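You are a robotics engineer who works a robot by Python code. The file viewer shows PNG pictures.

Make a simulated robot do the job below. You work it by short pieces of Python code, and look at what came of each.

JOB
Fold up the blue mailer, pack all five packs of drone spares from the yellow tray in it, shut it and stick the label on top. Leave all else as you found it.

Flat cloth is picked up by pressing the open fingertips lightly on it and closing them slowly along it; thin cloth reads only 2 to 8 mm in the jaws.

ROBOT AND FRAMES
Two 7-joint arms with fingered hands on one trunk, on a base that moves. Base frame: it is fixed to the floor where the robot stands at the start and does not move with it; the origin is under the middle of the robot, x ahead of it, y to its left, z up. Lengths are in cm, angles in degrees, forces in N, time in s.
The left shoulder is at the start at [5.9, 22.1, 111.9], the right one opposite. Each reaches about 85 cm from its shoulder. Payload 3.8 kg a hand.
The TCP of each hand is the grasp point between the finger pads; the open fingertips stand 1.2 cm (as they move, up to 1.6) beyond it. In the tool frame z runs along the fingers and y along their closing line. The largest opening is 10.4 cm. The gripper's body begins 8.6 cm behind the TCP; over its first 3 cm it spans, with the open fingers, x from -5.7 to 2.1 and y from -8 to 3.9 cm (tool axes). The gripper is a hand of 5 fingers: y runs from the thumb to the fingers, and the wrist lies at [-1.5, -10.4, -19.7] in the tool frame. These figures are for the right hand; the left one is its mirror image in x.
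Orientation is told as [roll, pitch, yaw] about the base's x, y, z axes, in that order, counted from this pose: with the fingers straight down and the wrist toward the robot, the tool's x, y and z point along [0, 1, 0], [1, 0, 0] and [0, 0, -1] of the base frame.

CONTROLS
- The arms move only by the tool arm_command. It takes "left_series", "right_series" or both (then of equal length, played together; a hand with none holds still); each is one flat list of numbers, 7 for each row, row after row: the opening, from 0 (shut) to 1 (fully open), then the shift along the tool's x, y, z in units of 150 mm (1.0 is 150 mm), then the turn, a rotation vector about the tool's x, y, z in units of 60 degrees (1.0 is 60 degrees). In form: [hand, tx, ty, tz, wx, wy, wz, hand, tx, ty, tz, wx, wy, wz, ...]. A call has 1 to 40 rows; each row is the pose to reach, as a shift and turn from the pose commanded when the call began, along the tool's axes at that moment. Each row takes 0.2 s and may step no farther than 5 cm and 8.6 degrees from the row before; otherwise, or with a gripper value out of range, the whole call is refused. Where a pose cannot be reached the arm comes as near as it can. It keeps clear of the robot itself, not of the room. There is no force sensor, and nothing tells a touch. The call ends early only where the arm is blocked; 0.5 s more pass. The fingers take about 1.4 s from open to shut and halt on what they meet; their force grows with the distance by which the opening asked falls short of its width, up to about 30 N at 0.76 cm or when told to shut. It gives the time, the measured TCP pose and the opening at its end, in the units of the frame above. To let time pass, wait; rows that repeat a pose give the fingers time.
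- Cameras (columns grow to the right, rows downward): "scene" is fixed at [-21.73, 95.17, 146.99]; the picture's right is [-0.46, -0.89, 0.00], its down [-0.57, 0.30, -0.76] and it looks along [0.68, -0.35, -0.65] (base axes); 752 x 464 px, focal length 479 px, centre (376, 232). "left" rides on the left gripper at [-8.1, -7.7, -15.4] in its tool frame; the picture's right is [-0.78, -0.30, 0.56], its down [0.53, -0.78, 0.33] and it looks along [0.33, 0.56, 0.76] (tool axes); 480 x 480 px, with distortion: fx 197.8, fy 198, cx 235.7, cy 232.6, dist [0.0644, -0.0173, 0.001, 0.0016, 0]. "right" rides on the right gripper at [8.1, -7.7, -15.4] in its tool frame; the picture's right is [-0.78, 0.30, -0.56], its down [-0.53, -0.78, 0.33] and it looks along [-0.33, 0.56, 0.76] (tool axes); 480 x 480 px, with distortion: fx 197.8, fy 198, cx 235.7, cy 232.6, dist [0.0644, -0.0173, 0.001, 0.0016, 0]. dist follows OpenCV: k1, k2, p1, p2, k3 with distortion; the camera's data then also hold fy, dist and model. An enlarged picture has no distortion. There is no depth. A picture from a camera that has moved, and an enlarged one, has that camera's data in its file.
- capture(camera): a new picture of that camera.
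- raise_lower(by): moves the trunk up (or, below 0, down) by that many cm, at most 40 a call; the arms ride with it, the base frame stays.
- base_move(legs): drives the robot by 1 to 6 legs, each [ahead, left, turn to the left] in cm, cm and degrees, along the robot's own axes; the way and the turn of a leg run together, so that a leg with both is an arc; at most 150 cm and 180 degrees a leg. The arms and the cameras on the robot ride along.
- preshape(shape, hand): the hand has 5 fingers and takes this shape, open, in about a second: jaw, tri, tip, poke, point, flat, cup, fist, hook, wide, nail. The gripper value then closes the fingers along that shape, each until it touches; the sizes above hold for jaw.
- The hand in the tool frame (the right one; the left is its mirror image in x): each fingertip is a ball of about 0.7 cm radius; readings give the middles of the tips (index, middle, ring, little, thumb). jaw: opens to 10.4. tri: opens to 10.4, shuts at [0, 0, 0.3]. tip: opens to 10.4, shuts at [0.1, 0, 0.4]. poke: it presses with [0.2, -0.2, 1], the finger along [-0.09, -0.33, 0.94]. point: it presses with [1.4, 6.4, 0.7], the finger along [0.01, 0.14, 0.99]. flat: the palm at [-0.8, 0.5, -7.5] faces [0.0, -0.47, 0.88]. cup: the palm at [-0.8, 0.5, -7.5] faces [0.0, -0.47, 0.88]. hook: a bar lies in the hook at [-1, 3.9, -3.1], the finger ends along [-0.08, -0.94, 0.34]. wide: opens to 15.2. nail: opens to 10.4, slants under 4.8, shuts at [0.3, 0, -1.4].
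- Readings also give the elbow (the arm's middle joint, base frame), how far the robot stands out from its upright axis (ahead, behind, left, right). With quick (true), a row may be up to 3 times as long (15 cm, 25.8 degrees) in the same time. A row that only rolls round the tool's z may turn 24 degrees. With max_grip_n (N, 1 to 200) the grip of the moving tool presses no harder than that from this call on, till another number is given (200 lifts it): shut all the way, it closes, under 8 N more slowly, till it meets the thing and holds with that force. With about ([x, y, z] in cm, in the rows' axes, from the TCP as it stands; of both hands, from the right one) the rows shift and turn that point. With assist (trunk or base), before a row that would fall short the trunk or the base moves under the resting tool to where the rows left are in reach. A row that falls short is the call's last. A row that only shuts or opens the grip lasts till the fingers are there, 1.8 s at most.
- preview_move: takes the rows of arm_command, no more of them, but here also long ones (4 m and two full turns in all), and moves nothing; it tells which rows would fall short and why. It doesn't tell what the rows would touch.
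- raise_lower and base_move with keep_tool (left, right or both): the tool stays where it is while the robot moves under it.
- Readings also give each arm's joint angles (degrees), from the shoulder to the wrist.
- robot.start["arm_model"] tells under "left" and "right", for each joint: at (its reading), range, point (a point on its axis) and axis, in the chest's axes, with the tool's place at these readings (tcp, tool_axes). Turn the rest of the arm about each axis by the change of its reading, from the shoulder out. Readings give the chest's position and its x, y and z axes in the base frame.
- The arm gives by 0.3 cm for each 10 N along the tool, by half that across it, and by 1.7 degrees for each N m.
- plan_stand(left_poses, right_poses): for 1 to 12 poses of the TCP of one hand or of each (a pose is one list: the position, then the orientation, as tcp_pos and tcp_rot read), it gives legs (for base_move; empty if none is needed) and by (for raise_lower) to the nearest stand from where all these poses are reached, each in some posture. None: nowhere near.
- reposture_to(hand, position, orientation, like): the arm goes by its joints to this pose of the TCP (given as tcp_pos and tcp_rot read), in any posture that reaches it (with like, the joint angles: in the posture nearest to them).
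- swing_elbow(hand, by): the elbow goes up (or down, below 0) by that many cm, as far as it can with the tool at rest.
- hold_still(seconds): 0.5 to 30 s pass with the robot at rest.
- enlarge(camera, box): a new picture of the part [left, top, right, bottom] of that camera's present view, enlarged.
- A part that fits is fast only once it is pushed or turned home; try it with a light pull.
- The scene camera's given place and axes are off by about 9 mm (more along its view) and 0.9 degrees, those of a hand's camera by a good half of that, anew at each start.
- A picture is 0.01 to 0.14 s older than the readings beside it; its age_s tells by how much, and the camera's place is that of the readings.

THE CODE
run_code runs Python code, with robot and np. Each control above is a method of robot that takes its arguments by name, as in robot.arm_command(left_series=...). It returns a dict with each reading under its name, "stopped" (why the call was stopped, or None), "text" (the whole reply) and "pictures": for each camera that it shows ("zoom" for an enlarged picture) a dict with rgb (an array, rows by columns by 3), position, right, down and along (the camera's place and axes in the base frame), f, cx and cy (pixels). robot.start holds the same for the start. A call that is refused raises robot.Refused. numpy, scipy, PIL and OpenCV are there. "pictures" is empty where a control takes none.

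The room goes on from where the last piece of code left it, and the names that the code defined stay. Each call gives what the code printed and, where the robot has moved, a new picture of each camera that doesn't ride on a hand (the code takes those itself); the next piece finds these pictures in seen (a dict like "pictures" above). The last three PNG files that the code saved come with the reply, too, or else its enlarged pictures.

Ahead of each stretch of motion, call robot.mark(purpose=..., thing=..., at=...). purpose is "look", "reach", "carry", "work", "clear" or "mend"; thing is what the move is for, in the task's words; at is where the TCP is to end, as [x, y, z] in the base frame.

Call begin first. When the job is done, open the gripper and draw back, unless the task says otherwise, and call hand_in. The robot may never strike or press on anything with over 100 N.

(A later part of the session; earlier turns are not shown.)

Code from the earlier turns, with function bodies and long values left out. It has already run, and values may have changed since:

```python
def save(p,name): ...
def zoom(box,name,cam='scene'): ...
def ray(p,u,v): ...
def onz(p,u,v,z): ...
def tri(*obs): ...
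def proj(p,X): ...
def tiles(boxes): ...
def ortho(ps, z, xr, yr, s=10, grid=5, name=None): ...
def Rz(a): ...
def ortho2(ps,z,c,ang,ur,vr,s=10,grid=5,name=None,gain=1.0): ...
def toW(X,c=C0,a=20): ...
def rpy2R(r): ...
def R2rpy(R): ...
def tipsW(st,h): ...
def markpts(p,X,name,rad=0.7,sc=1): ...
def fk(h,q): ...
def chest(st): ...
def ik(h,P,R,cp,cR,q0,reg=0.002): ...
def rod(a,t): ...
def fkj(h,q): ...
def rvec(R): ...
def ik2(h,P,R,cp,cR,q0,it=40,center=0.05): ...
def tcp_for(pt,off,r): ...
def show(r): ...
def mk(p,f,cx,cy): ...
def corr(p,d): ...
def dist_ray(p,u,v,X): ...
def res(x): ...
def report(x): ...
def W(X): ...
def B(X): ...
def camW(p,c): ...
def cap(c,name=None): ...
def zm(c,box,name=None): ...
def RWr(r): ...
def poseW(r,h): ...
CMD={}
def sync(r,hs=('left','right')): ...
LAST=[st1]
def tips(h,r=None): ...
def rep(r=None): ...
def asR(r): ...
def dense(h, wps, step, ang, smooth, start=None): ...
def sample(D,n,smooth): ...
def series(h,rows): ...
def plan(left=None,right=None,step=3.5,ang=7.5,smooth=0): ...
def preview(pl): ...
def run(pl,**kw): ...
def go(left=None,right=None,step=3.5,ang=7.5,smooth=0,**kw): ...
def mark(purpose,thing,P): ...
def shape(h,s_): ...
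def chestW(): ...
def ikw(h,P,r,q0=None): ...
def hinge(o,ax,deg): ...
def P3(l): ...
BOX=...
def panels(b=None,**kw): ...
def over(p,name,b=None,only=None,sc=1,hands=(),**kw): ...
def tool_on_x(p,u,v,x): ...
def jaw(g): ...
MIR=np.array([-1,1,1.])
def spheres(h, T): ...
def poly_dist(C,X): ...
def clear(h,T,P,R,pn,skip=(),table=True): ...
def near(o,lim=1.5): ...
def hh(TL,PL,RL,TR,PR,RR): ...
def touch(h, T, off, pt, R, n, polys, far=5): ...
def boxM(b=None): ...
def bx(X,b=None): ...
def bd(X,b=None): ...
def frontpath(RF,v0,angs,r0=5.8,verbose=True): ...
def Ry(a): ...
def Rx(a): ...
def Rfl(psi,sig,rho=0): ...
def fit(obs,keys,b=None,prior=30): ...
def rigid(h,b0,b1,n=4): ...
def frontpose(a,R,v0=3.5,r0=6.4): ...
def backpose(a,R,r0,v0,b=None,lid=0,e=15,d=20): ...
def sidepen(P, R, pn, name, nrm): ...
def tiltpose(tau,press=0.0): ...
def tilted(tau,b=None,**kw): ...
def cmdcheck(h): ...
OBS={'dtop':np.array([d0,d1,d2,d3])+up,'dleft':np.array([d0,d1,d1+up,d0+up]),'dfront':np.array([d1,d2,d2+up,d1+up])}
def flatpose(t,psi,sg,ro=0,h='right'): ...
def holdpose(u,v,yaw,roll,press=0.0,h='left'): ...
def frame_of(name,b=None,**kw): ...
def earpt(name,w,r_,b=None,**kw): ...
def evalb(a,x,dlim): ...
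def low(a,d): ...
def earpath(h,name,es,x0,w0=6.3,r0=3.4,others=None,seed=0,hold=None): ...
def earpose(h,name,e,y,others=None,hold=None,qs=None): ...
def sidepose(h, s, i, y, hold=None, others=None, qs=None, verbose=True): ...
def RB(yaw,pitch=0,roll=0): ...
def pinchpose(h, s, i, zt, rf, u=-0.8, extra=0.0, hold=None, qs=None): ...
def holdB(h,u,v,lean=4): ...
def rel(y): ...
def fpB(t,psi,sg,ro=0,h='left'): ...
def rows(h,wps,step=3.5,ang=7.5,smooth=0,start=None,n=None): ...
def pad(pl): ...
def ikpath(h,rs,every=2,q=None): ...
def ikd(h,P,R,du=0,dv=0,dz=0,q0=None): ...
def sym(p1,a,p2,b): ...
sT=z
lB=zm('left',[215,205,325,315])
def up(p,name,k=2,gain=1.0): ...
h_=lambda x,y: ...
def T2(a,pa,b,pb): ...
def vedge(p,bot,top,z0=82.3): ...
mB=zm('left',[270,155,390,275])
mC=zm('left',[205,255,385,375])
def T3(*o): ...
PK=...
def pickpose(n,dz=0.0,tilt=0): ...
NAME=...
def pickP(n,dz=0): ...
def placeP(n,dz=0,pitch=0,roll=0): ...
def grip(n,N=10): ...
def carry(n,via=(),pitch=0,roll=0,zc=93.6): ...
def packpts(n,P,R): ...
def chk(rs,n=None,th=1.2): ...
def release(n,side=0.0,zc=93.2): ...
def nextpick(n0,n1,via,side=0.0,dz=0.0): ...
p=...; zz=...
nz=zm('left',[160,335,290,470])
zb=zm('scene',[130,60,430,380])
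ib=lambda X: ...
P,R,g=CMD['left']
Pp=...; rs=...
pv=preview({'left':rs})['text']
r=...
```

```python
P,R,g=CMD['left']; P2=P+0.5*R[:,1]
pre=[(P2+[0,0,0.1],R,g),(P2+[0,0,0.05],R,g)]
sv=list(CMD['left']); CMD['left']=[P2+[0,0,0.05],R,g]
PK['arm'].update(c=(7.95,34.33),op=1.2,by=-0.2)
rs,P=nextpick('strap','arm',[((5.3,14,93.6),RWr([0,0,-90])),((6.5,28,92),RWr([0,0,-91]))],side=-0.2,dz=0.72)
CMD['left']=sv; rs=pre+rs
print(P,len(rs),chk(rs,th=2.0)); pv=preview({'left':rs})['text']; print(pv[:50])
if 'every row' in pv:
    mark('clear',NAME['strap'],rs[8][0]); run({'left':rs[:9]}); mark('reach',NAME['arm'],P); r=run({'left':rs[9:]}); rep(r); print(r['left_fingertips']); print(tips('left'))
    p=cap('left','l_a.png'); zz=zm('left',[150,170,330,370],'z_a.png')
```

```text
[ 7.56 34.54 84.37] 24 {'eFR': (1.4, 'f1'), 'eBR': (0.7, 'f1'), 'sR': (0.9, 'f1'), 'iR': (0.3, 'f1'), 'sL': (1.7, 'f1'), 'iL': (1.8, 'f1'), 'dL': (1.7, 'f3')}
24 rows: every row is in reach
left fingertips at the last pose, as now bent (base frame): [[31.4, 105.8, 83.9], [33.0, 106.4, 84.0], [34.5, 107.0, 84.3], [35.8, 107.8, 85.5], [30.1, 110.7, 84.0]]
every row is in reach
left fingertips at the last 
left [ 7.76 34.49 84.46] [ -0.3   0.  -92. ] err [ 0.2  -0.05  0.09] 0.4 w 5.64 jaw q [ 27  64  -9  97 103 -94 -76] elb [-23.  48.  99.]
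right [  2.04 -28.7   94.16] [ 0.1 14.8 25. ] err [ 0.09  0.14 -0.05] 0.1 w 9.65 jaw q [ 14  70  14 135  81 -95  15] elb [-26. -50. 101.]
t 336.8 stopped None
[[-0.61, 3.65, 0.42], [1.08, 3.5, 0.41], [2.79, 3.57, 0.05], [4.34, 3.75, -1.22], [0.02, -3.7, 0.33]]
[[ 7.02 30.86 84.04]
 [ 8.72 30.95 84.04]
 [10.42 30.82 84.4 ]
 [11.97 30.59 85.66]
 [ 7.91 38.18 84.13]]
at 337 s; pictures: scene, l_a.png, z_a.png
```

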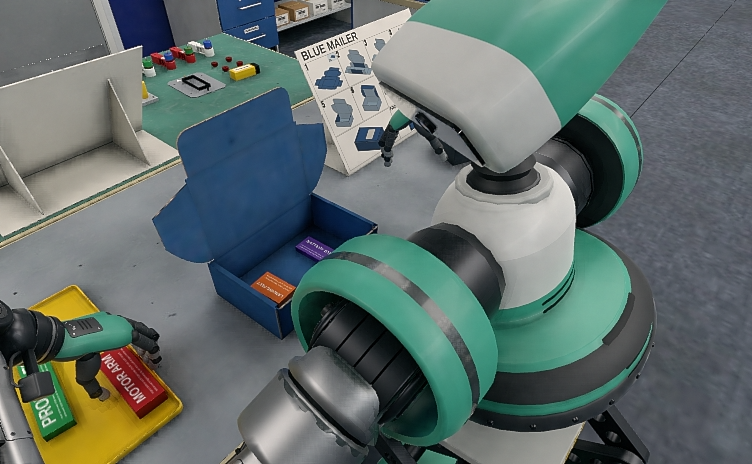

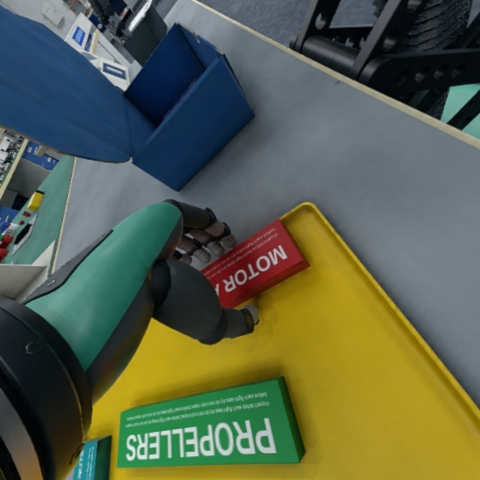

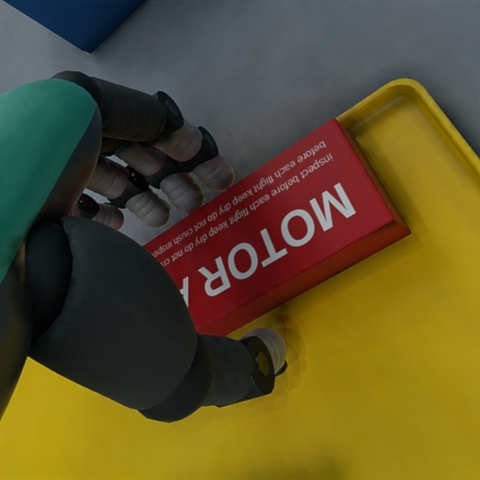

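```python
print('top',T3((zz,(398,220)),(mB,h_(797,401)),(lB,h_(745,420))),T3((zz,(334,119)),(mB,h_(633,217)),(lB,h_(637,222))),'bot',T3((zz,(411,233)),(mB,h_(827,437)),(lB,h_(797,435))))
for z_ in (82.9,83.2,83.5): print(z_,onz(zz,365,97,z_).round(2)[:2],onz(mB,*h_(700,168),z_).round(2)[:2])
zb=zm('scene',[230,210,350,320]); over(zb,'z_b.png',only=('front','back','sL','sR','base'),sc=2)
r=grip('arm',12); print(tips('left'))
```

```text
top (array([ 1.52, 36.78, 84.78]), np.float64(0.08)) (array([ 1.42, 32.33, 84.69]), np.float64(0.07)) bot (array([ 1.55, 36.73, 82.78]), np.float64(0.06))
82.9 [ 0.19 31.2 ] [ 0.03 31.4 ]
83.2 [ 0.19 31.4 ] [ 0.06 31.57]
83.5 [ 0.18 31.59] [ 0.08 31.74]
width 3.94 [[-0.52, 2.68, 0.34], [1.07, 2.69, 0.43], [2.81, 2.69, -0.04], [4.37, 2.4, -1.21], [-0.09, -2.82, 0.32]]
[[ 7.14 31.82 84.12]
 [ 8.73 31.75 84.02]
 [10.47 31.69 84.49]
 [12.05 31.93 85.65]
 [ 7.76 37.3  84.14]]
at 341 s; pictures: scene, z_b.png
```

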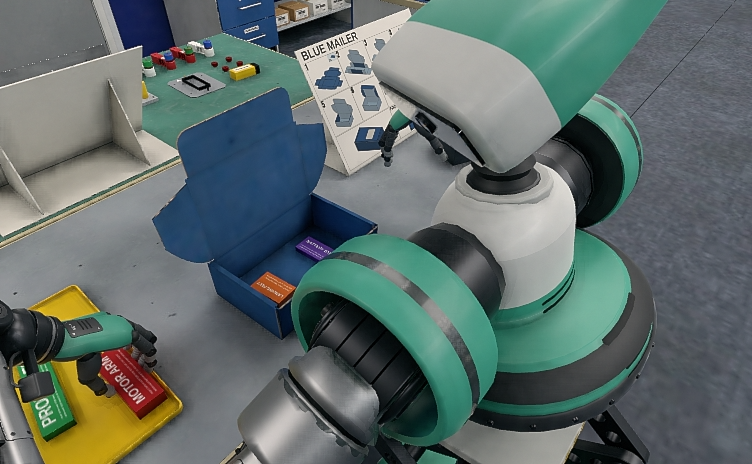

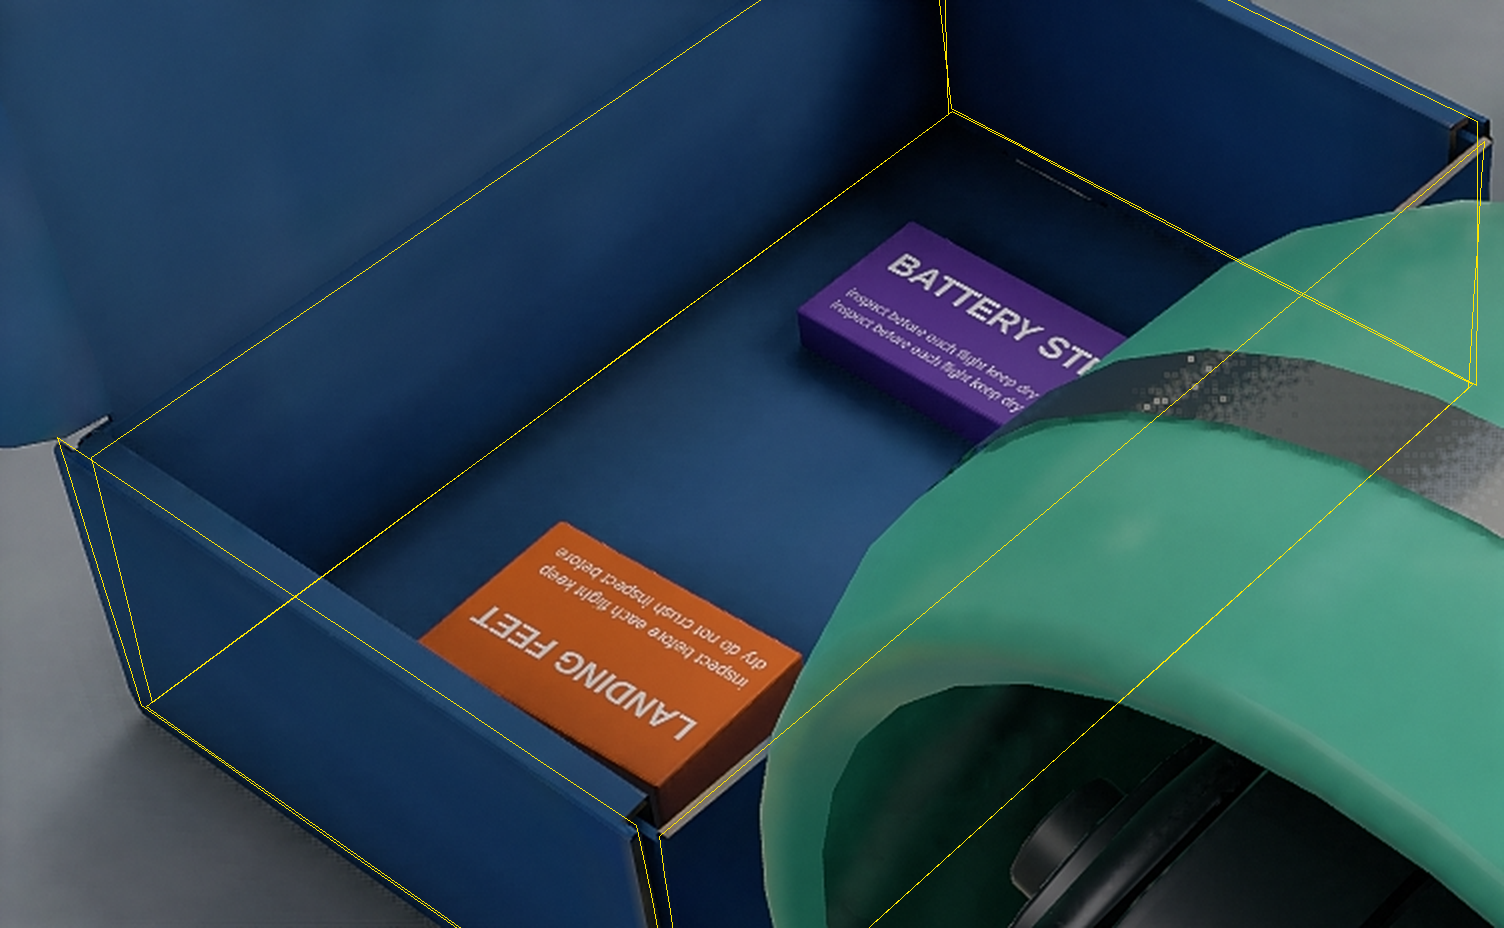

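```python
print('feet',[ib(onz(zb,*h_(*x),83.85)).round(2)[:2] for x in [(562,522),(803,655),(660,787)]],'strap',[ib(onz(zb,*h_(*x),83.3)).round(2)[:2] for x in [(798,313),(910,222),(995,428)]])
P,R,g=CMD['left']; mark('carry',NAME['arm'],placeP('arm',0.75)[0])
r=run({'left':[(P+[0,0,0.7],R,g),(P+[0,0,2.0],R,g)]}); print(r['left_grip_width'],r['left_fingertips']); z3=zm('left',[150,170,330,370],'z_a.png')
```

```text
feet [array([3.9 , 4.37]), array([-3.09,  4.  ]), array([-3.35,  8.42])] strap [array([ 5.07, -4.06]), array([ 5.23, -8.02]), array([-1.22, -3.99])]
3.89 [[-0.52, 2.68, 0.34], [1.07, 2.69, 0.43], [2.81, 2.69, -0.04], [4.37, 2.4, -1.21], [0.03, -2.81, 0.26]]
at 342 s; pictures: scene, z_a.png
```

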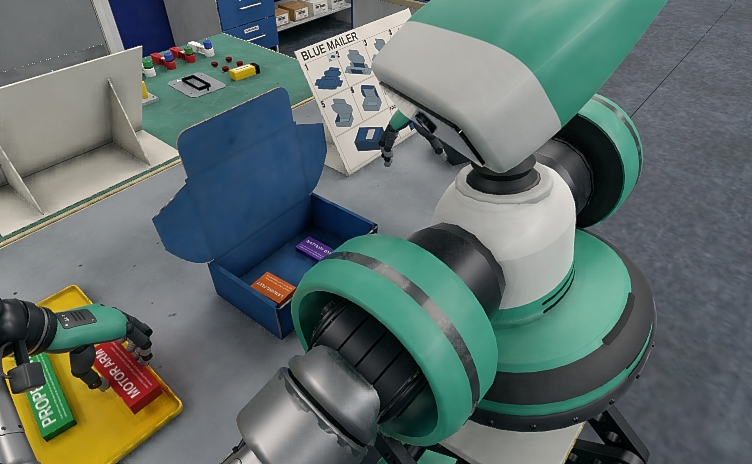

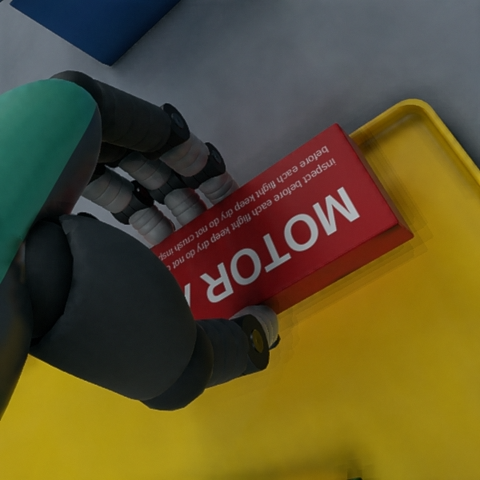

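```python
PK['arm'].update(to=(0.4,-0.1,0),xo=0.2)
P,R,g=CMD['left']; Pp,Rp,_=placeP('arm',0.68)
rs=rows('left',[(np.array([6.5,30,91.5]),None,g,2.5),(np.array([5.6,22,94.3]),RB(-90),g,3),(np.r_[Pp[:2]+[0,2],94.3],Rp,g,3.2),(np.r_[Pp[:2],92],Rp,g,2.5),(Pp+[0,0,2.0],Rp,g,2.2),(Pp,Rp,g,0.7)])
print(len(rs),chk([(a-[0,0,.7],b,c) for a,b,c in rs[:-4]],'arm',2)); pv=preview({'left':rs})['text']; print(pv[:50])
if 'every row' in pv:
    mark('carry',NAME['arm'],Pp); r=run({'left':rs}); rep(r); print(r['left_fingertips']); zz2=zm('left',[130,130,370,370],'z_a.png')
```

```text
19 {'dL': (1.9, 'f3'), 'pack-dL': (0.5,), 'pack-lid': (0.6,), 'pack-back': (0.9,)}
19 rows: every row is in reach
left fingertips at the last pose, as now bent (base frame): [[42.7, 74.9, 83.7], [44.2, 75.6, 83.7], [45.8, 76.3, 84.1], [47.0, 77.2, 85.3], [40.9, 80.1, 83.8]]
every row is in reach
left fingertips at the last 
left [ 5.99  1.79 84.23] [  0.    0.  -87.6] err [ 0.14 -0.02  0.15] 0.0 w 3.82 jaw q [ 50  34 -45 115  74 -81 -28] elb [-12.  37.  93.]
right [  2.03 -28.7   94.17] [ 0.1 14.8 25. ] err [ 0.08  0.14 -0.04] 0.1 w 9.65 jaw q [ 14  70  14 135  80 -95  15] elb [-26. -50. 102.]
t 347.9 stopped None
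[[-0.51, 2.57, 0.44], [1.07, 2.69, 0.43], [2.81, 2.69, -0.04], [4.37, 2.4, -1.21], [0.03, -2.81, 0.26]]
at 348 s; pictures: scene, z_a.png
```

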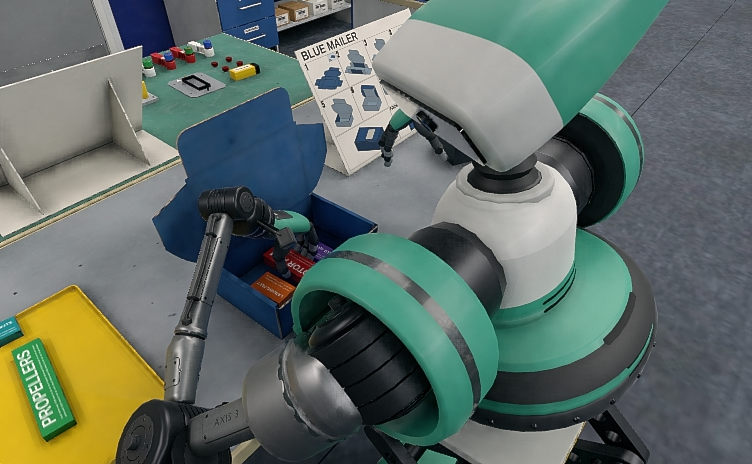

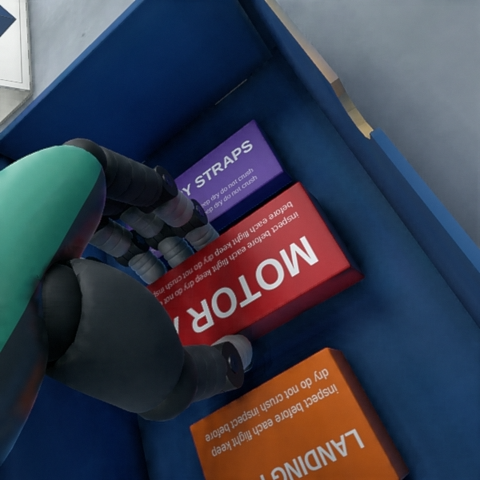

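```python
PK['nuts'].update(xo=0.5,op=1.7,to=(0.0,-6.0,1.1))
P,R,g=CMD['left']; go_=(4.5+0.4)/10.35
Pn,Rn,gn=pickP('nuts',-0.1)
rs=[(P,R,go_),(P,R,go_)]+rows('left',[(P+[0,0,2.2],R,go_,1.2),(np.r_[P[:2],93.2],R,go_,3.0),(np.array([4.5,16,94.]),RWr([0,0,-80]),0.6),(np.array([6,32,94.]),RWr([0,0,-45]),gn),(np.array([17,42,92.5]),RWr([0,0,10]),gn),(np.array([28,43.8,89.5]),RWr([0,0,60]),gn),(Pn+[0,0,3.5],Rn,gn),(Pn+[0,0,0.9],Rn,gn,1.3),(Pn,Rn,gn,0.5)],ang=8.3,start=(P,R,go_))
print(Pn,len(rs),chk(rs,th=3.0)); pv=preview({'left':rs})['text']; print(pv[:400])
q=None
for P_,R_,_ in rs[::3]:
    q,e,pts,mg=ikw('left',P_,R_,q); L=np.linspace(pts[3],pts[5],10); print(P_.round(0),q.round(0),round(e,1),int(mg),'forearm',min(round(float(poly_dist(L,Q).min()),1) for k,Q in panels().items()))
```

```text
[32.35 43.84 83.55] 34 {'back': (2.0, 'f3'), 'lid': (2.0, 'f3'), 'dL': (1.7, 'f3'), 'tuck': (2.8, 'wrist'), 'iL': (2.7, 'th'), 'sL': (2.5, 'th')}
34 rows: every row is in reach
left fingertips at the last pose, as now bent (base frame): [[50.1, 129.2, 83.1], [48.5, 128.9, 83.1], [46.9, 128.4, 83.5], [45.5, 127.8, 84.7], [51.0, 123.9, 83.2]]
every row is in reach
left fingertips at the last pose, as now bent (base frame): [[50.1, 129.2, 83.1], [48.5, 128.9, 83.1], [46.9, 128.4, 83.5], [45.5, 127.8, 84.7], [51.0, 123.9, 83.2]]
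[ 6.  2. 84.] [ 59.  41. -56. 116.  79. -72. -26.] 0.0 28 forearm 7.4
[ 6.  2. 87.] [ 67.  43. -61. 117.  85. -70. -24.] 0.0 27 forearm 7.7
[ 6.  5. 93.] [ 76.  49. -60. 120.  95. -73. -21.] 0.0 24 forearm 9.1
[ 5. 15. 94.] [ 70.  70. -51. 125. 105. -71. -30.] 0.0 18 forearm 15.2
[ 5. 26. 94.] [ 64.  93. -49. 126. 111. -60. -29.] 0.0 17 forearm 22.1
[ 8. 34. 94.] [ 65. 101. -53. 122. 106. -52. -16.] 0.0 21 forearm 26.5
[13. 38. 93.] [ 61.  95. -49. 116.  85. -54.  15.] 0.0 27 forearm 25.5
[18. 42. 92.] [ 62.  83. -47. 108.  64. -66.  41.] 0.0 36 forearm 22.9
[24. 43. 91.] [ 73.  67. -57.  95.  47. -81.  63.] 0.0 33 forearm 18.4
[29. 44. 89.] [ 85.  50. -69.  71.  41. -90.  81.] 0.0 25 forearm 16.9
[32. 44. 86.] [ 90.  32. -73.  41.  39. -90.  90.] 0.0 25 forearm 13.8
[32. 44. 84.] [ 88.  31. -74.  39.  39. -87.  91.] 0.0 27 forearm 13.3
at 350 s; pictures: scene
```

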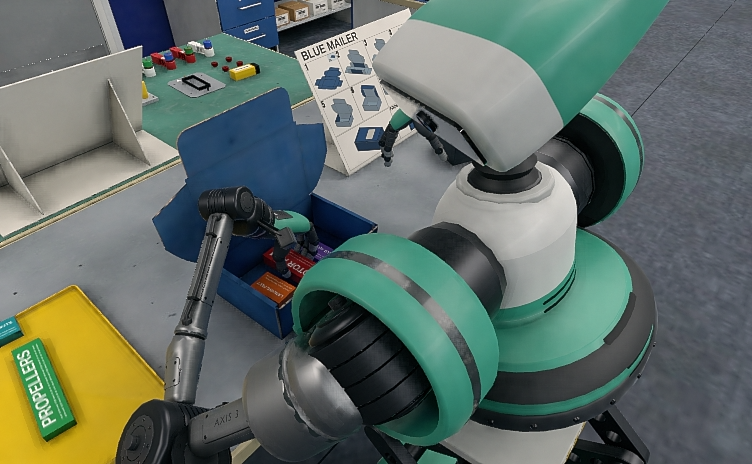

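```python
rs=[(P,R,go_),(P,R,go_)]+rows('left',[(P+[0,0,2.2],R,go_,1.2),(np.r_[P[:2]-[1,0],93.2],R,go_,3.0),(np.array([2.8,16,94.]),RWr([0,0,-80]),0.6),(np.array([4.5,32,94.]),RWr([0,0,-45]),gn),(np.array([17,42,92.5]),RWr([0,0,10]),gn),(np.array([28,43.8,89.5]),RWr([0,0,60]),gn),(Pn+[0,0,3.5],Rn,gn),(Pn+[0,0,0.9],Rn,gn,1.3),(Pn,Rn,gn,0.5)],ang=8.3,start=(P,R,go_))
print(chk(rs,th=3.0)); pv=preview({'left':rs})['text']; print(pv[:40])
if 'every row' in pv:
    mark('clear',NAME['arm'],rs[6][0]); run({'left':rs[:7]}); mark('reach',NAME['nuts'],Pn); r=run({'left':rs[7:]}); rep(r); print(tips('left'))
    p=cap('left','l_a.png'); zz=zm('left',[150,170,330,370],'z_a.png')
```

```text
{'back': (2.0, 'f3'), 'lid': (2.0, 'f3'), 'dL': (2.6, 'wrist'), 'tuck': (2.8, 'wrist'), 'sL': (2.4, 'th'), 'iL': (2.4, 'th')}
35 rows: every row is in reach
left fingertips at the last pose, as now bent (base frame): [[50.1, 129.2, 83.1], [48.5, 128.9, 83.1], [46.9, 128.4, 83.5], [45.5, 127.8, 84.7], [51.0, 123.9, 83.2]]
every row is in reach
left fingertips at
left [32.45 43.76 83.58] [ 0.2 -0.1 82.5] err [ 0.11 -0.07  0.03] 0.3 w 7.69 jaw q [ 77  24 -37  38   6 -91  81] elb [ -3.  32. 102.]
right [  1.96 -28.88  94.13] [ 0.1 14.8 25. ] err [ 0.02 -0.04 -0.08] 0.1 w 9.65 jaw q [ 14  70  14 135  80 -95  15] elb [-26. -50. 102.]
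t 361.1 stopped None
[[33.67 48.17 83.17]
 [31.97 48.35 83.21]
 [30.41 48.69 83.6 ]
 [28.93 48.88 85.04]
 [31.84 39.16 83.29]]
at 361 s; pictures: scene, l_a.png, z_a.png
```

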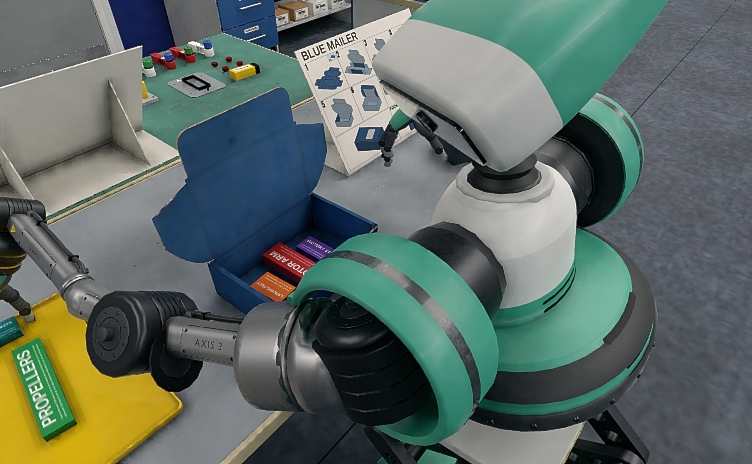

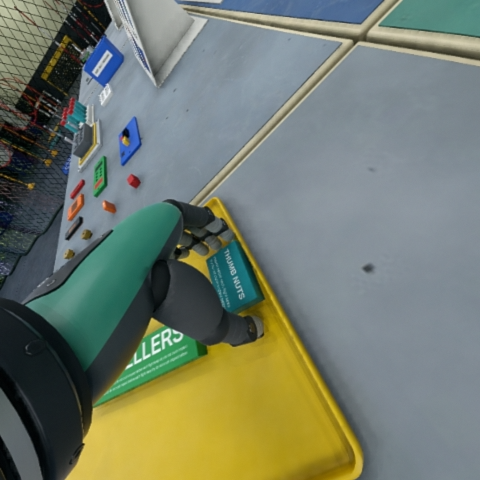

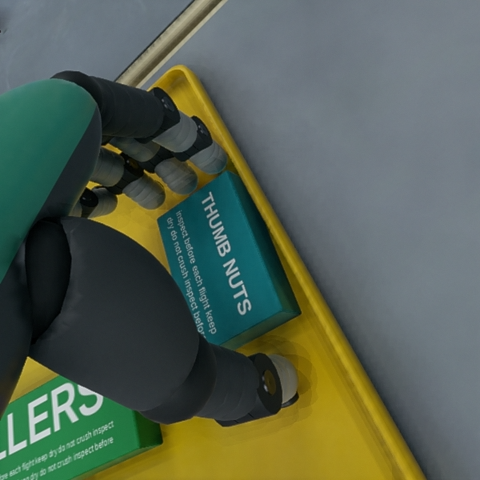

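```python
r=grip('nuts',10)
P,R,g=CMD['left']
if 5.2<r['left_grip_width']<6.3:
    mark('carry',NAME['nuts'],placeP('nuts')[0])
    r=run({'left':rows('left',[(P+[0,0,1.5],R,g,1.0),(P+[-2,0,3.3],R,g,2),(np.array([22,41,87.2]),RWr([0,0,55]),g)],ang=8.3)}); print(r['left_grip_width'])
    r=robot.raise_lower(by=9); LAST[0]=r; print(r['stopped']); sync(r); rep(r); print(cmdcheck('left'),cmdcheck('right'),chestW()[0])
    zz=zm('left',[150,170,330,370],'z_a.png'); zb=zm('scene',[130,60,430,380]); over(zb,'z_b.png',only=('front','back','lid','tuck','dL','dR','sL','sR'),sc=2)
```

```text
width 5.46 [[-0.55, 3.42, 0.37], [1.11, 3.5, 0.4], [2.68, 3.44, -0.03], [4.24, 3.26, -1.21], [-0.11, -3.61, 0.27]]
5.4
None
left [22.08 40.99 96.04] [ 0.1  0.1 54.9] err [0. 0. 0.] 0.0 w 5.39 jaw q [ 42  34 -14  88   7 -99  56] elb [-15.  38. 103.]
right [  2.08 -28.74 103.13] [-0.1 14.7 25.1] err [0. 0. 0.] 0.0 w 9.65 jaw q [ 21  73  -2 129  80 -90  15] elb [-27. -50. 114.]
t 368.1 stopped None
(array([0.03, 0.05, 0.14]), np.float64(0.10136447020976788)) (array([-0.17, -0.01,  0.08]), np.float64(0.08575247983208385)) [-36.03  -0.28 120.74]
at 368 s; pictures: scene, z_a.png, z_b.png
```

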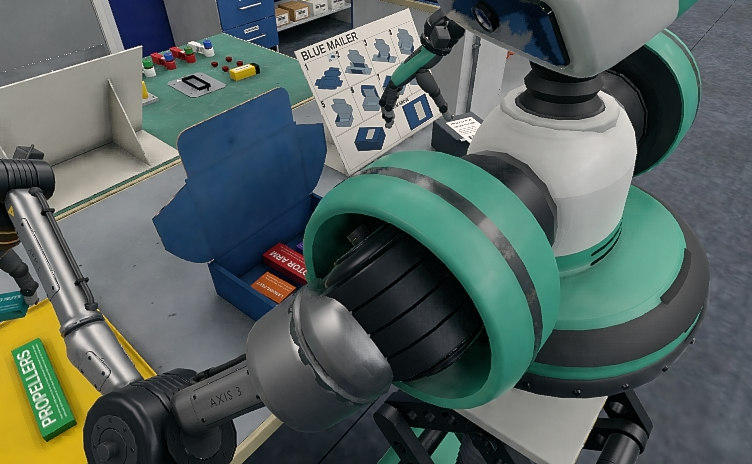

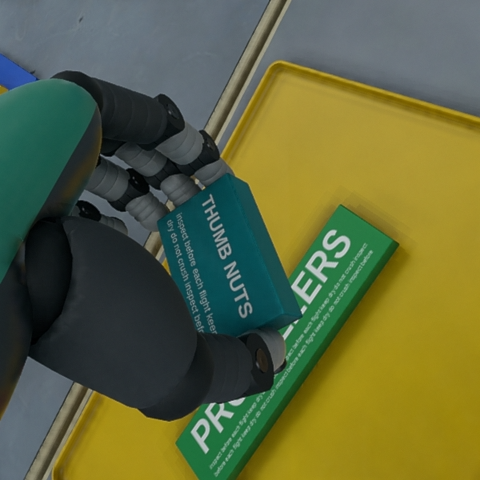

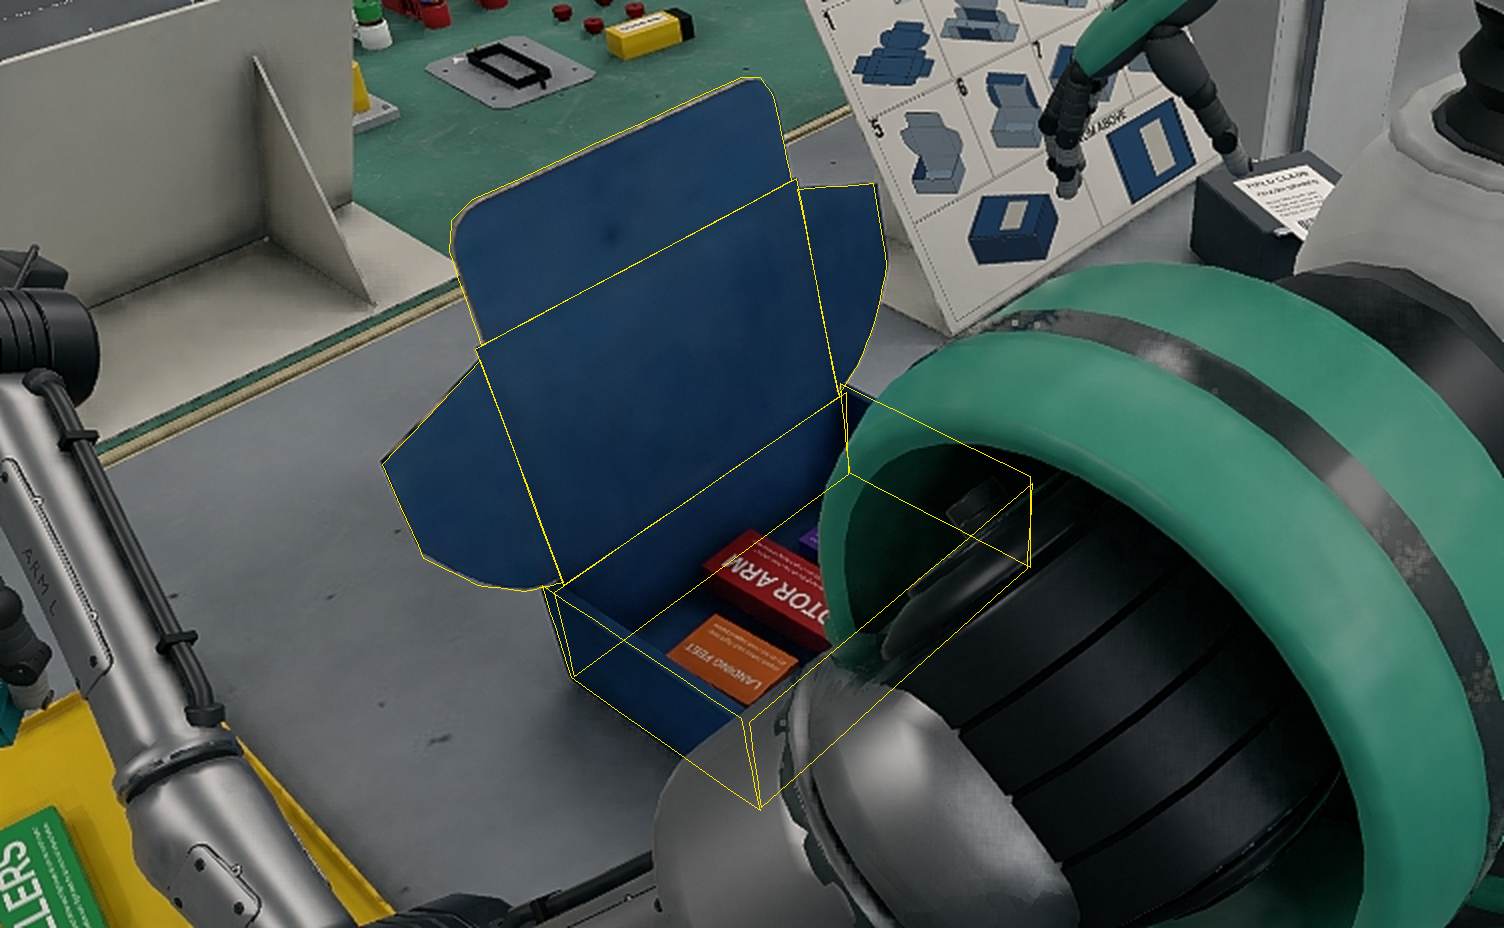

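```python
P,R,g=CMD['left']; Pp,Rp,_=placeP('nuts',-0.15)
rs=rows('left',[(np.array([9,33,95.]),RWr([0,0,15]),g),(np.array([4.5,23,94.]),RB(0),g),(np.r_[Pp[:2]+[0,3],93.3],Rp,g),(np.r_[Pp[:2],91],Rp,g,2.5),(Pp+[0,0,1.5],Rp,g,2.2),(Pp,Rp,g,0.7)],ang=8.3)
c=chk(rs,'nuts',2.5); print(len(rs),c); pv=preview({'left':rs})['text']; print(pv[:40])
print(min(hh(jaw(g),P_,R_,jaw(1),*CMD['right'][:2])[0] for P_,R_,_ in rs))
if 'every row' in pv and min([v[0] for v in c.values()]+[9])>0.9:
    mark('carry',NAME['nuts'],Pp); r=run({'left':rs}); rep(r); print(r['left_fingertips']); zz2=zm('left',[130,130,370,370],'z_a.png')
```

```text
21 {'dL': (2.2, 'f1'), 'lid': (1.3, 'f1'), 'iL': (2.4, 'f1'), 'back': (1.3, 'f1')}
21 rows: every row is in reach
left fingertips at the last pose, as now bent (base frame): [[48.0, 72.6, 84.0], [47.3, 74.2, 84.0], [46.6, 75.6, 84.4], [45.7, 76.8, 85.6], [41.4, 70.2, 84.1]]
every row is in reach
left fingertips at
10.8
left [ 5.95 -4.61 84.59] [ 0.  -0.3  2.7] err [ 0.03 -0.01  0.24] 0.4 w 5.39 jaw q [ 27   9 -56 109  -8 -95  58] elb [-20.  24.  94.]
right [  1.89 -28.73 103.19] [ 0.  14.7 25.1] err [-0.2   0.02  0.06] 0.1 w 9.65 jaw q [ 20  74  -2 129  80 -90  15] elb [-27. -50. 113.]
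t 375.0 stopped None
[[-0.55, 3.42, 0.37], [1.08, 3.38, 0.42], [2.79, 3.42, 0.03], [4.19, 3.12, -1.12], [0.13, -3.59, 0.27]]
at 375 s; pictures: scene, z_a.png
```

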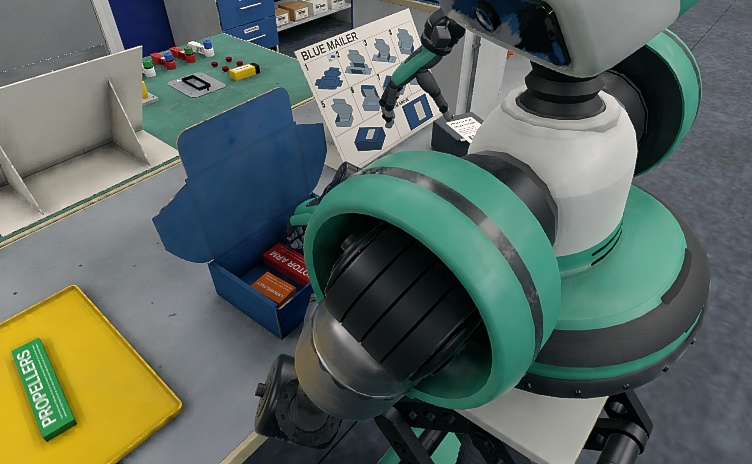

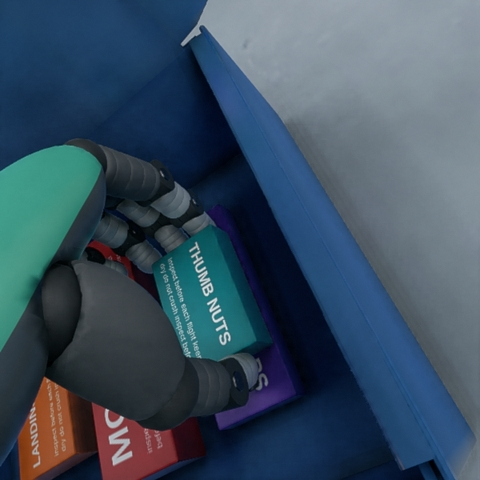

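```python
PK['prop'].update(c=(17.1,43.15),yaw=81.2,to=(0.2,0.5,2.26),op=1.8)
P,R,g=CMD['left']; go_=(5.93+0.5)/10.35
Pn,Rn,gn=pickP('prop',-0.15)
rs=[(P,R,go_),(P,R,go_)]+rows('left',[(P+[-0.2,0,2.2],R,go_,1.2),(np.r_[P[:2]+[-1.8,1],93.0],R,gn,3.0),(np.array([2.5,16,94.]),RWr([0,0,5]),gn),(np.array([4.5,31,93.]),RWr([0,0,30]),gn),(np.array([12,41,90]),RWr([0,0,65]),gn),(Pn+[0,0,3.3],Rn,gn),(Pn+[0,0,0.9],Rn,gn,1.3),(Pn,Rn,gn,0.5)],ang=8.3,start=(P,R,go_))
c=chk(rs,th=3.0); print(len(rs),c); pv=preview({'left':rs})['text']; print(pv[:40])
if 'every row' in pv and min([v[0] for v in c.values()]+[9])>0.9:
    mark('clear',NAME['nuts'],rs[6][0]); run({'left':rs[:7]}); mark('reach',NAME['prop'],Pn); r=run({'left':rs[7:]}); rep(r); print(tips('left'))
    p=cap('left','l_a.png'); zz=zm('left',[110,130,370,390],'z_a.png')
```

```text
26 {'back': (1.4, 'f1'), 'lid': (1.4, 'f1'), 'front': (2.9, 'th'), 'iL': (2.6, 'f1'), 'sL': (2.5, 'f1')}
26 rows: every row is in reach
left fingertips at the last pose, as now bent (base frame): [[36.6, 123.6, 83.2], [34.9, 123.2, 83.2], [33.4, 122.8, 83.6], [32.0, 122.1, 84.8], [37.7, 116.7, 83.3]]
every row is in reach
left fingertips at
left [17.45 43.04 83.46] [ 0.  -0.2 81.2] err [-0.04 -0.05 -0.04] 0.2 w 5.86 jaw q [ 31  27 -11  82  -8 -99  80] elb [-18.  35.  98.]
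right [  1.92 -28.74 103.17] [ 0.  14.7 25.1] err [-0.16  0.    0.04] 0.1 w 9.65 jaw q [ 21  74  -2 129  80 -90  15] elb [-27. -50. 113.]
t 384.4 stopped None
[[18.59 46.48 83.03]
 [16.96 46.76 83.11]
 [15.19 47.15 83.54]
 [13.88 47.46 84.63]
 [16.9  39.36 83.14]]
at 385 s; pictures: scene, l_a.png, z_a.png
```

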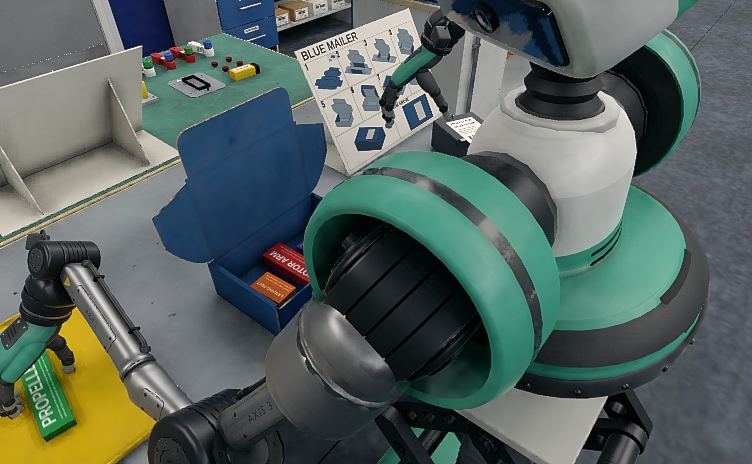

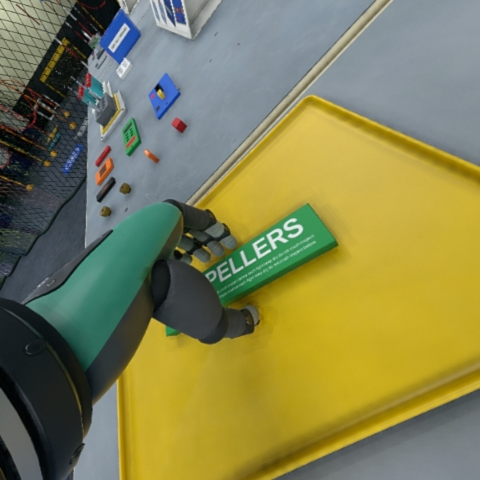

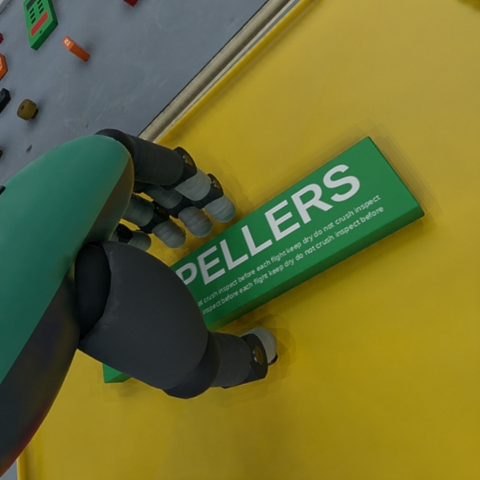

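```python
r=grip('prop',12)
P,R,g=CMD['left']; PK['prop'].update(xo=0.35,to=(0.0,0.2,2.28)); Pp,Rp,_=placeP('prop',-0.1,0,-4.3)
rs=rows('left',[(P+[0,0,1.5],R,g,1.0),(P+[-1.5,-0.5,4.5],R,g,2),(np.array([8,37,92.]),RWr([0,0,35]),g),(np.array([4.0,28,94.]),RB(3),g),(np.array([4.6,12,94.]),RB(0),g),(np.r_[Pp[:2]+[0,0.8],93.5],Rp,g),(np.r_[Pp[:2],91.3],Rp,g,2.2),(Pp+[0,0,1.3],Rp,g,2.0),(Pp,Rp,g,0.6)],ang=8.3)
c=chk(rs,'prop',2.5); print(len(rs),c); pv=preview({'left':rs})['text']; print(pv[:40])
if 'every row' in pv and min([v[0] for v in c.values()]+[9])>0.9 and 3.3<r['left_grip_width']<4.4:
    mark('carry',NAME['prop'],Pp); r=run({'left':rs}); rep(r); print(r['left_fingertips']); zz2=zm('left',[100,100,400,400],'z_a.png')
```

```text
width 3.6 [[-0.57, 2.51, 0.41], [1.09, 2.48, 0.41], [2.76, 2.4, 0.01], [4.18, 2.19, -1.25], [-0.11, -2.5, 0.28]]
26 {'pack-iL': (1.7,), 'lid': (1.8, 'f1'), 'back': (1.8, 'f1')}
26 rows: every row is in reach
left fingertips at the last pose, as now bent (base frame): [[44.5, 78.0, 85.3], [43.7, 79.5, 85.2], [42.9, 81.0, 85.5], [42.1, 82.3, 86.6], [39.7, 76.3, 85.4]]
every row is in reach
left fingertips at
left [ 5.74  1.86 85.93] [-4.4 -0.3  2.6] err [0.08 0.11 0.32] 0.4 w 3.6 jaw q [ 22  20 -48 121  -1 -91  56] elb [-22.  30.  94.]
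right [  1.87 -28.75 103.18] [ 0.  14.7 25.1] err [-0.22 -0.01  0.05] 0.1 w 9.65 jaw q [ 20  74  -2 129  80 -90  15] elb [-27. -50. 113.]
t 394.3 stopped None
[[-0.65, 2.39, 0.43], [1.09, 2.38, 0.28], [2.76, 2.4, 0.01], [4.18, 2.19, -1.25], [-0.01, -2.68, 0.19]]
at 394 s; pictures: scene, z_a.png
```

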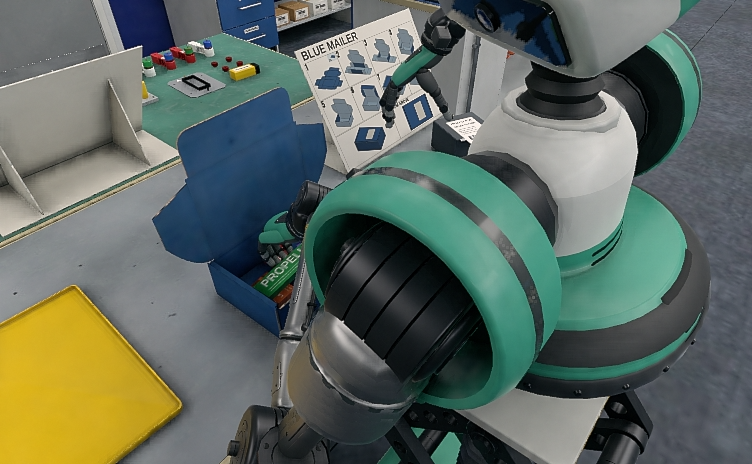

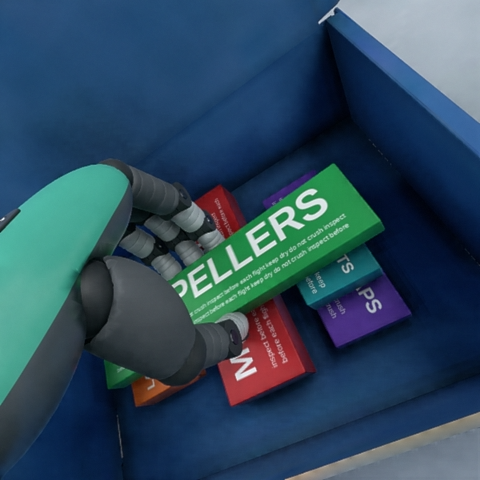

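```python
def lidF(e,b=None):
    b=b or BOX; Rb,t=boxM(b); bk=np.radians(b['back']); H=np.array([8.25+7.75*np.cos(bk),0,7.75*np.sin(bk)]); er=np.radians(e)
    return Rb@H+t,Rb@np.array([-np.cos(er),0,np.sin(er)]),Rb@np.array([-np.sin(er),0,-np.cos(er)]),Rb@np.array([0,1.,0])
def pnl(e,**kw): return panels(lid=180-e-BOX['back'],**kw)
def fromyz(y,z): y=y/np.linalg.norm(y); z=z-y*(z@y); z/=np.linalg.norm(z); return np.stack([np.cross(y,z),y,z],1)
cs=lambda a:(np.cos(np.radians(a)),np.sin(np.radians(a)))
def tuckpose(e,th,thh,v=0.0,d=5.55):
    H,a,ni,vv=lidF(e); c,s=cs(th); X=H+16.2*a+d*(c*a+s*ni)+v*vv; c,s=cs(thh); R=fromyz(-c*ni+s*a,-(c*a+s*ni)); return X-R@[0,0,0.35],R
def flappose(h,e,th,thh,phi=15,aa=11.3,bb=5.3):
    sg=1 if h=='left' else -1; H,a,ni,vv=lidF(e); o=sg*vv; c,s=cs(th); X=H+aa*a+11.75*o+bb*(c*o+s*ni); c,s=cs(thh); cp,sp=cs(phi)
    R=fromyz(-c*ni+s*o,-(cp*(c*o+s*ni)+sp*a)); return X-R@[0,0,0.35],R
def bookpose(h,e,th,psi,aa=11.5,bb=4.0,d=3.0,af=None,gap=0.0):
    sg=1 if h=='left' else -1; H,a,ni,vv=lidF(e); o=sg*vv; c,s=cs(th)
    T=H+aa*a+11.75*o+bb*(c*o+s*ni)+0.95*(-c*ni+s*o); I=H+(aa if af is None else af)*a+(11.75-d)*o-(0.8+gap)*ni
    L=np.linalg.norm(I-T); g=(np.sqrt(L*L-0.36)-1.5)/10.35; y=(I-T)/L
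    z0=-o-y*(-o@y); z0/=np.linalg.norm(z0); z1=-a-y*(-a@y); z1=z1-z0*(z1@z0); z1/=np.linalg.norm(z1); cp,sp=cs(psi); R=fromyz(y,cp*z0+sp*z1)
    R=R@Rz(np.degrees(0.6/L)*(1 if h=='right' else -1)); Tt=jaw(g)[4]*(MIR if h=='left' else 1); return T-R@Tt,R,g
QL=LAST[0]['left_joint angles']; QR=LAST[0]['right_joint angles']
def ev(h,P,R,g,pn,du,q,skip=(),th=1.0):
    q,e,pts,mg=ikd(h,P,R,du,q0=q); return q,'e%.1f m%d %s elb%s %s'%(e,mg,q.round(0).astype(int),pts[3].round(0).astype(int),near(clear(h,jaw(g),P,R,dict(pn,**OBS),skip=skip),th))
for du in (0,-7):
    print('du',du); q=QR
    for th,thh in ((0,15),(40,48),(75,72),(104,88)):
        P,R=tuckpose(96,th,thh,v=-2); q,s_=ev('right',P,R,0,pnl(96,tuck=th),du,q,('tuck',)); print(' tuck',th,P.round(0),s_)
    q=QR
    for th,thh in ((0,5),(40,40),(85,68)):
        P,R=flappose('right',96,th,thh); q,s_=ev('right',P,R,0,pnl(96,tuck=68,dR=th,dL=th),du,q,('dR',)); print(' flap',th,P.round(0),s_,hh(jaw(0),*flappose('left',96,th,thh),jaw(0),P,R))
    for e in (96,60,28):
        for psi in (20,45,65):
            P,R,g=bookpose('right',e,94,psi); q,s_=ev('right',P,R,g,pnl(e,tuck=68,dR=94,dL=94),du,q,th=0.9); print(' book',e,psi,R2rpy(R).round(0),'g%.2f'%g,s_)
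```

```text
du 0
 tuck 0 [ 16.   0. 112.] e0.0 m30 [108  28 -88 109  58 -85  79] elb[ -6 -34 127] {}
 tuck 40 [ 12.   0. 111.] e0.0 m11 [ 85  31 -86 133   4 -99  87] elb[ -6 -35 116] {}
 tuck 75 [ 10.   0. 108.] e0.0 m12 [ 26  25 -63 131 -63 -71  68] elb[-21 -32  95] {}
 tuck 104 [  9.   0. 105.] e0.0 m24 [ 18  25 -63 119 -94 -64  91] elb[-25 -32  94] {}
 flap 0 [ 15. -15. 101.] e0.0 m34 [ 10  35   0 109  86 -53  38] elb[-27 -39  97] {} (32.4, 'th', 'th')
 flap 40 [ 12. -14. 102.] e0.0 m4 [-10  18  -3 139  15 -49  86] elb[-36 -31  93] {} (29.0, 'th', 'th')
 flap 85 [  9. -10. 102.] e0.0 m4 [ -9   5 -32 139 -50 -67 117] elb[-37 -23  91] {} (10.3, 'wrist', 'wrist')
 book 96 20 [73. 10. 38.] g0.44 e0.0 m32 [ 44  32 -27  77 110 -82  15] elb[-14 -36 102] {'lid': (-0.0, 'f0'), 'dR': (0.0, 'th')}
 book 96 45 [48.  9. 36.] g0.44 e0.0 m39 [ 54  41 -41  89 101 -76  15] elb[-13 -40 107] {'lid': (-0.0, 'f0'), 'dR': (0.0, 'th')}
 book 96 65 [28.  7. 35.] g0.44 e0.0 m44 [ 66  47 -55  99  91 -71  19] elb[-12 -42 112] {'lid': (0.0, 'f0'), 'dR': (0.0, 'th')}
 book 60 20 [ 52. -19.  40.] g0.44 e0.0 m39 [ 19  38 -13 105 106 -68 -13] elb[-24 -40  98] {'lid': (-0.0, 'f0'), 'dR': (0.0, 'th')}
 book 60 45 [ 28. -21.  38.] g0.44 e0.0 m20 [ 15  48 -15 124  84 -53  -2] elb[-26 -44 101] {'lid': (-0.0, 'f0'), 'dR': (0.0, 'th')}
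 book 60 65 [  8. -23.  37.] g0.44 e0.0 m7 [ 16  55 -21 136  53 -49  16] elb[-26 -46 104] {'lid': (0.0, 'f0'), 'dR': (0.0, 'th')}
 book 28 20 [ 26. -43.  53.] g0.44 e0.0 m30 [ -2  28  -1 114 104 -65 -53] elb[-32 -36  95] {'lid': (-0.0, 'f0'), 'dR': (0.0, 'th'), 'sR': (0.7, 'th'), 'iR': (0.7, 'th')}
 book 28 45 [  2. -45.  53.] g0.44 e0.0 m13 [-18  26   2 131  87 -44 -58] elb[-40 -35  95] {'lid': (-0.0, 'f0'), 'dR': (0.0, 'th'), 'sR': (0.7, 'th'), 'iR': (0.7, 'th')}
 book 28 65 [-18. -47.  53.] g0.44 e0.0 m5 [-29  29  -6 138  65 -19 -57] elb[-44 -36  97] {'lid': (0.0, 'f0'), 'dR': (0.0, 'th'), 'sR': (0.7, 'th'), 'iR': (0.7, 'th')}
du -7
 tuck 0 [ 16.   0. 112.] e0.0 m32 [ 99  23 -81  93  53 -83  67] elb[-11 -31 123] {}
 tuck 40 [ 12.   0. 111.] e0.0 m23 [ 77  30 -77 120   0 -87  79] elb[-13 -34 113] {}
 tuck 75 [ 10.   0. 108.] e0.0 m23 [ 37  25 -62 121 -54 -69  74] elb[-23 -32  98] {}
 tuck 104 [  9.   0. 105.] e0.0 m34 [ 27  23 -61 109 -87 -61  96] elb[-27 -31  95] {}
 flap 0 [ 15. -15. 101.] e0.0 m51 [ 26  31  -8  93  87 -54  34] elb[-27 -37  98] {} (32.4, 'th', 'th')
 flap 40 [ 12. -14. 102.] e0.0 m18 [  4  19  -6 126  17 -49  87] elb[-36 -31  93] {} (29.0, 'th', 'th')
 flap 85 [  9. -10. 102.] e0.0 m16 [  4   3 -27 128 -42 -67 116] elb[-37 -23  91] {} (10.3, 'wrist', 'wrist')
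 book 96 20 [73. 10. 38.] g0.44 e0.0 m27 [ 60  21 -30  48 107 -88   5] elb[-15 -32 107] {'lid': (-0.0, 'f0'), 'dR': (0.0, 'th')}
 book 96 45 [48.  9. 36.] g0.44 e0.0 m35 [ 65  30 -44  65 100 -80   6] elb[-15 -35 109] {'lid': (-0.0, 'f0'), 'dR': (0.0, 'th')}
 book 96 65 [28.  7. 35.] g0.44 e0.0 m41 [ 72  36 -57  78  91 -73  10] elb[-15 -37 112] {'lid': (0.0, 'f0'), 'dR': (0.0, 'th')}
 book 60 20 [ 52. -19.  40.] g0.44 e0.0 m42 [ 33  31 -18  87 105 -72 -17] elb[-25 -37  99] {'lid': (-0.0, 'f0'), 'dR': (0.0, 'th')}
 book 60 45 [ 28. -21.  38.] g0.44 e0.0 m36 [ 29  41 -22 108  85 -57  -7] elb[-27 -41 101] {'lid': (-0.0, 'f0'), 'dR': (0.0, 'th')}
 book 60 65 [  8. -23.  37.] g0.44 e0.0 m22 [ 30  48 -29 121  58 -50   9] elb[-28 -43 103] {'lid': (0.0, 'f0'), 'dR': (0.0, 'th')}
 book 28 20 [ 26. -43.  53.] g0.44 e0.0 m45 [ 13  26  -6  99 103 -67 -53] elb[-33 -35  95] {'lid': (-0.0, 'f0'), 'dR': (0.0, 'th'), 'sR': (0.7, 'th'), 'iR': (0.7, 'th')}
 book 28 45 [  2. -45.  53.] g0.44 e0.0 m25 [ -3  26  -4 118  86 -45 -56] elb[-40 -35  94] {'lid': (-0.0, 'f0'), 'dR': (0.0, 'th'), 'sR': (0.7, 'th'), 'iR': (0.7, 'th')}
 book 28 65 [-18. -47.  53.] g0.44 e0.0 m16 [-12  28 -10 128  62 -23 -49] elb[-44 -36  95] {'lid': (0.0, 'f0'), 'dR': (0.0, 'th'), 'sR': (0.7, 'th'), 'iR': (0.7, 'th')}
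at 394 s; pictures: none, as the robot has not moved
```

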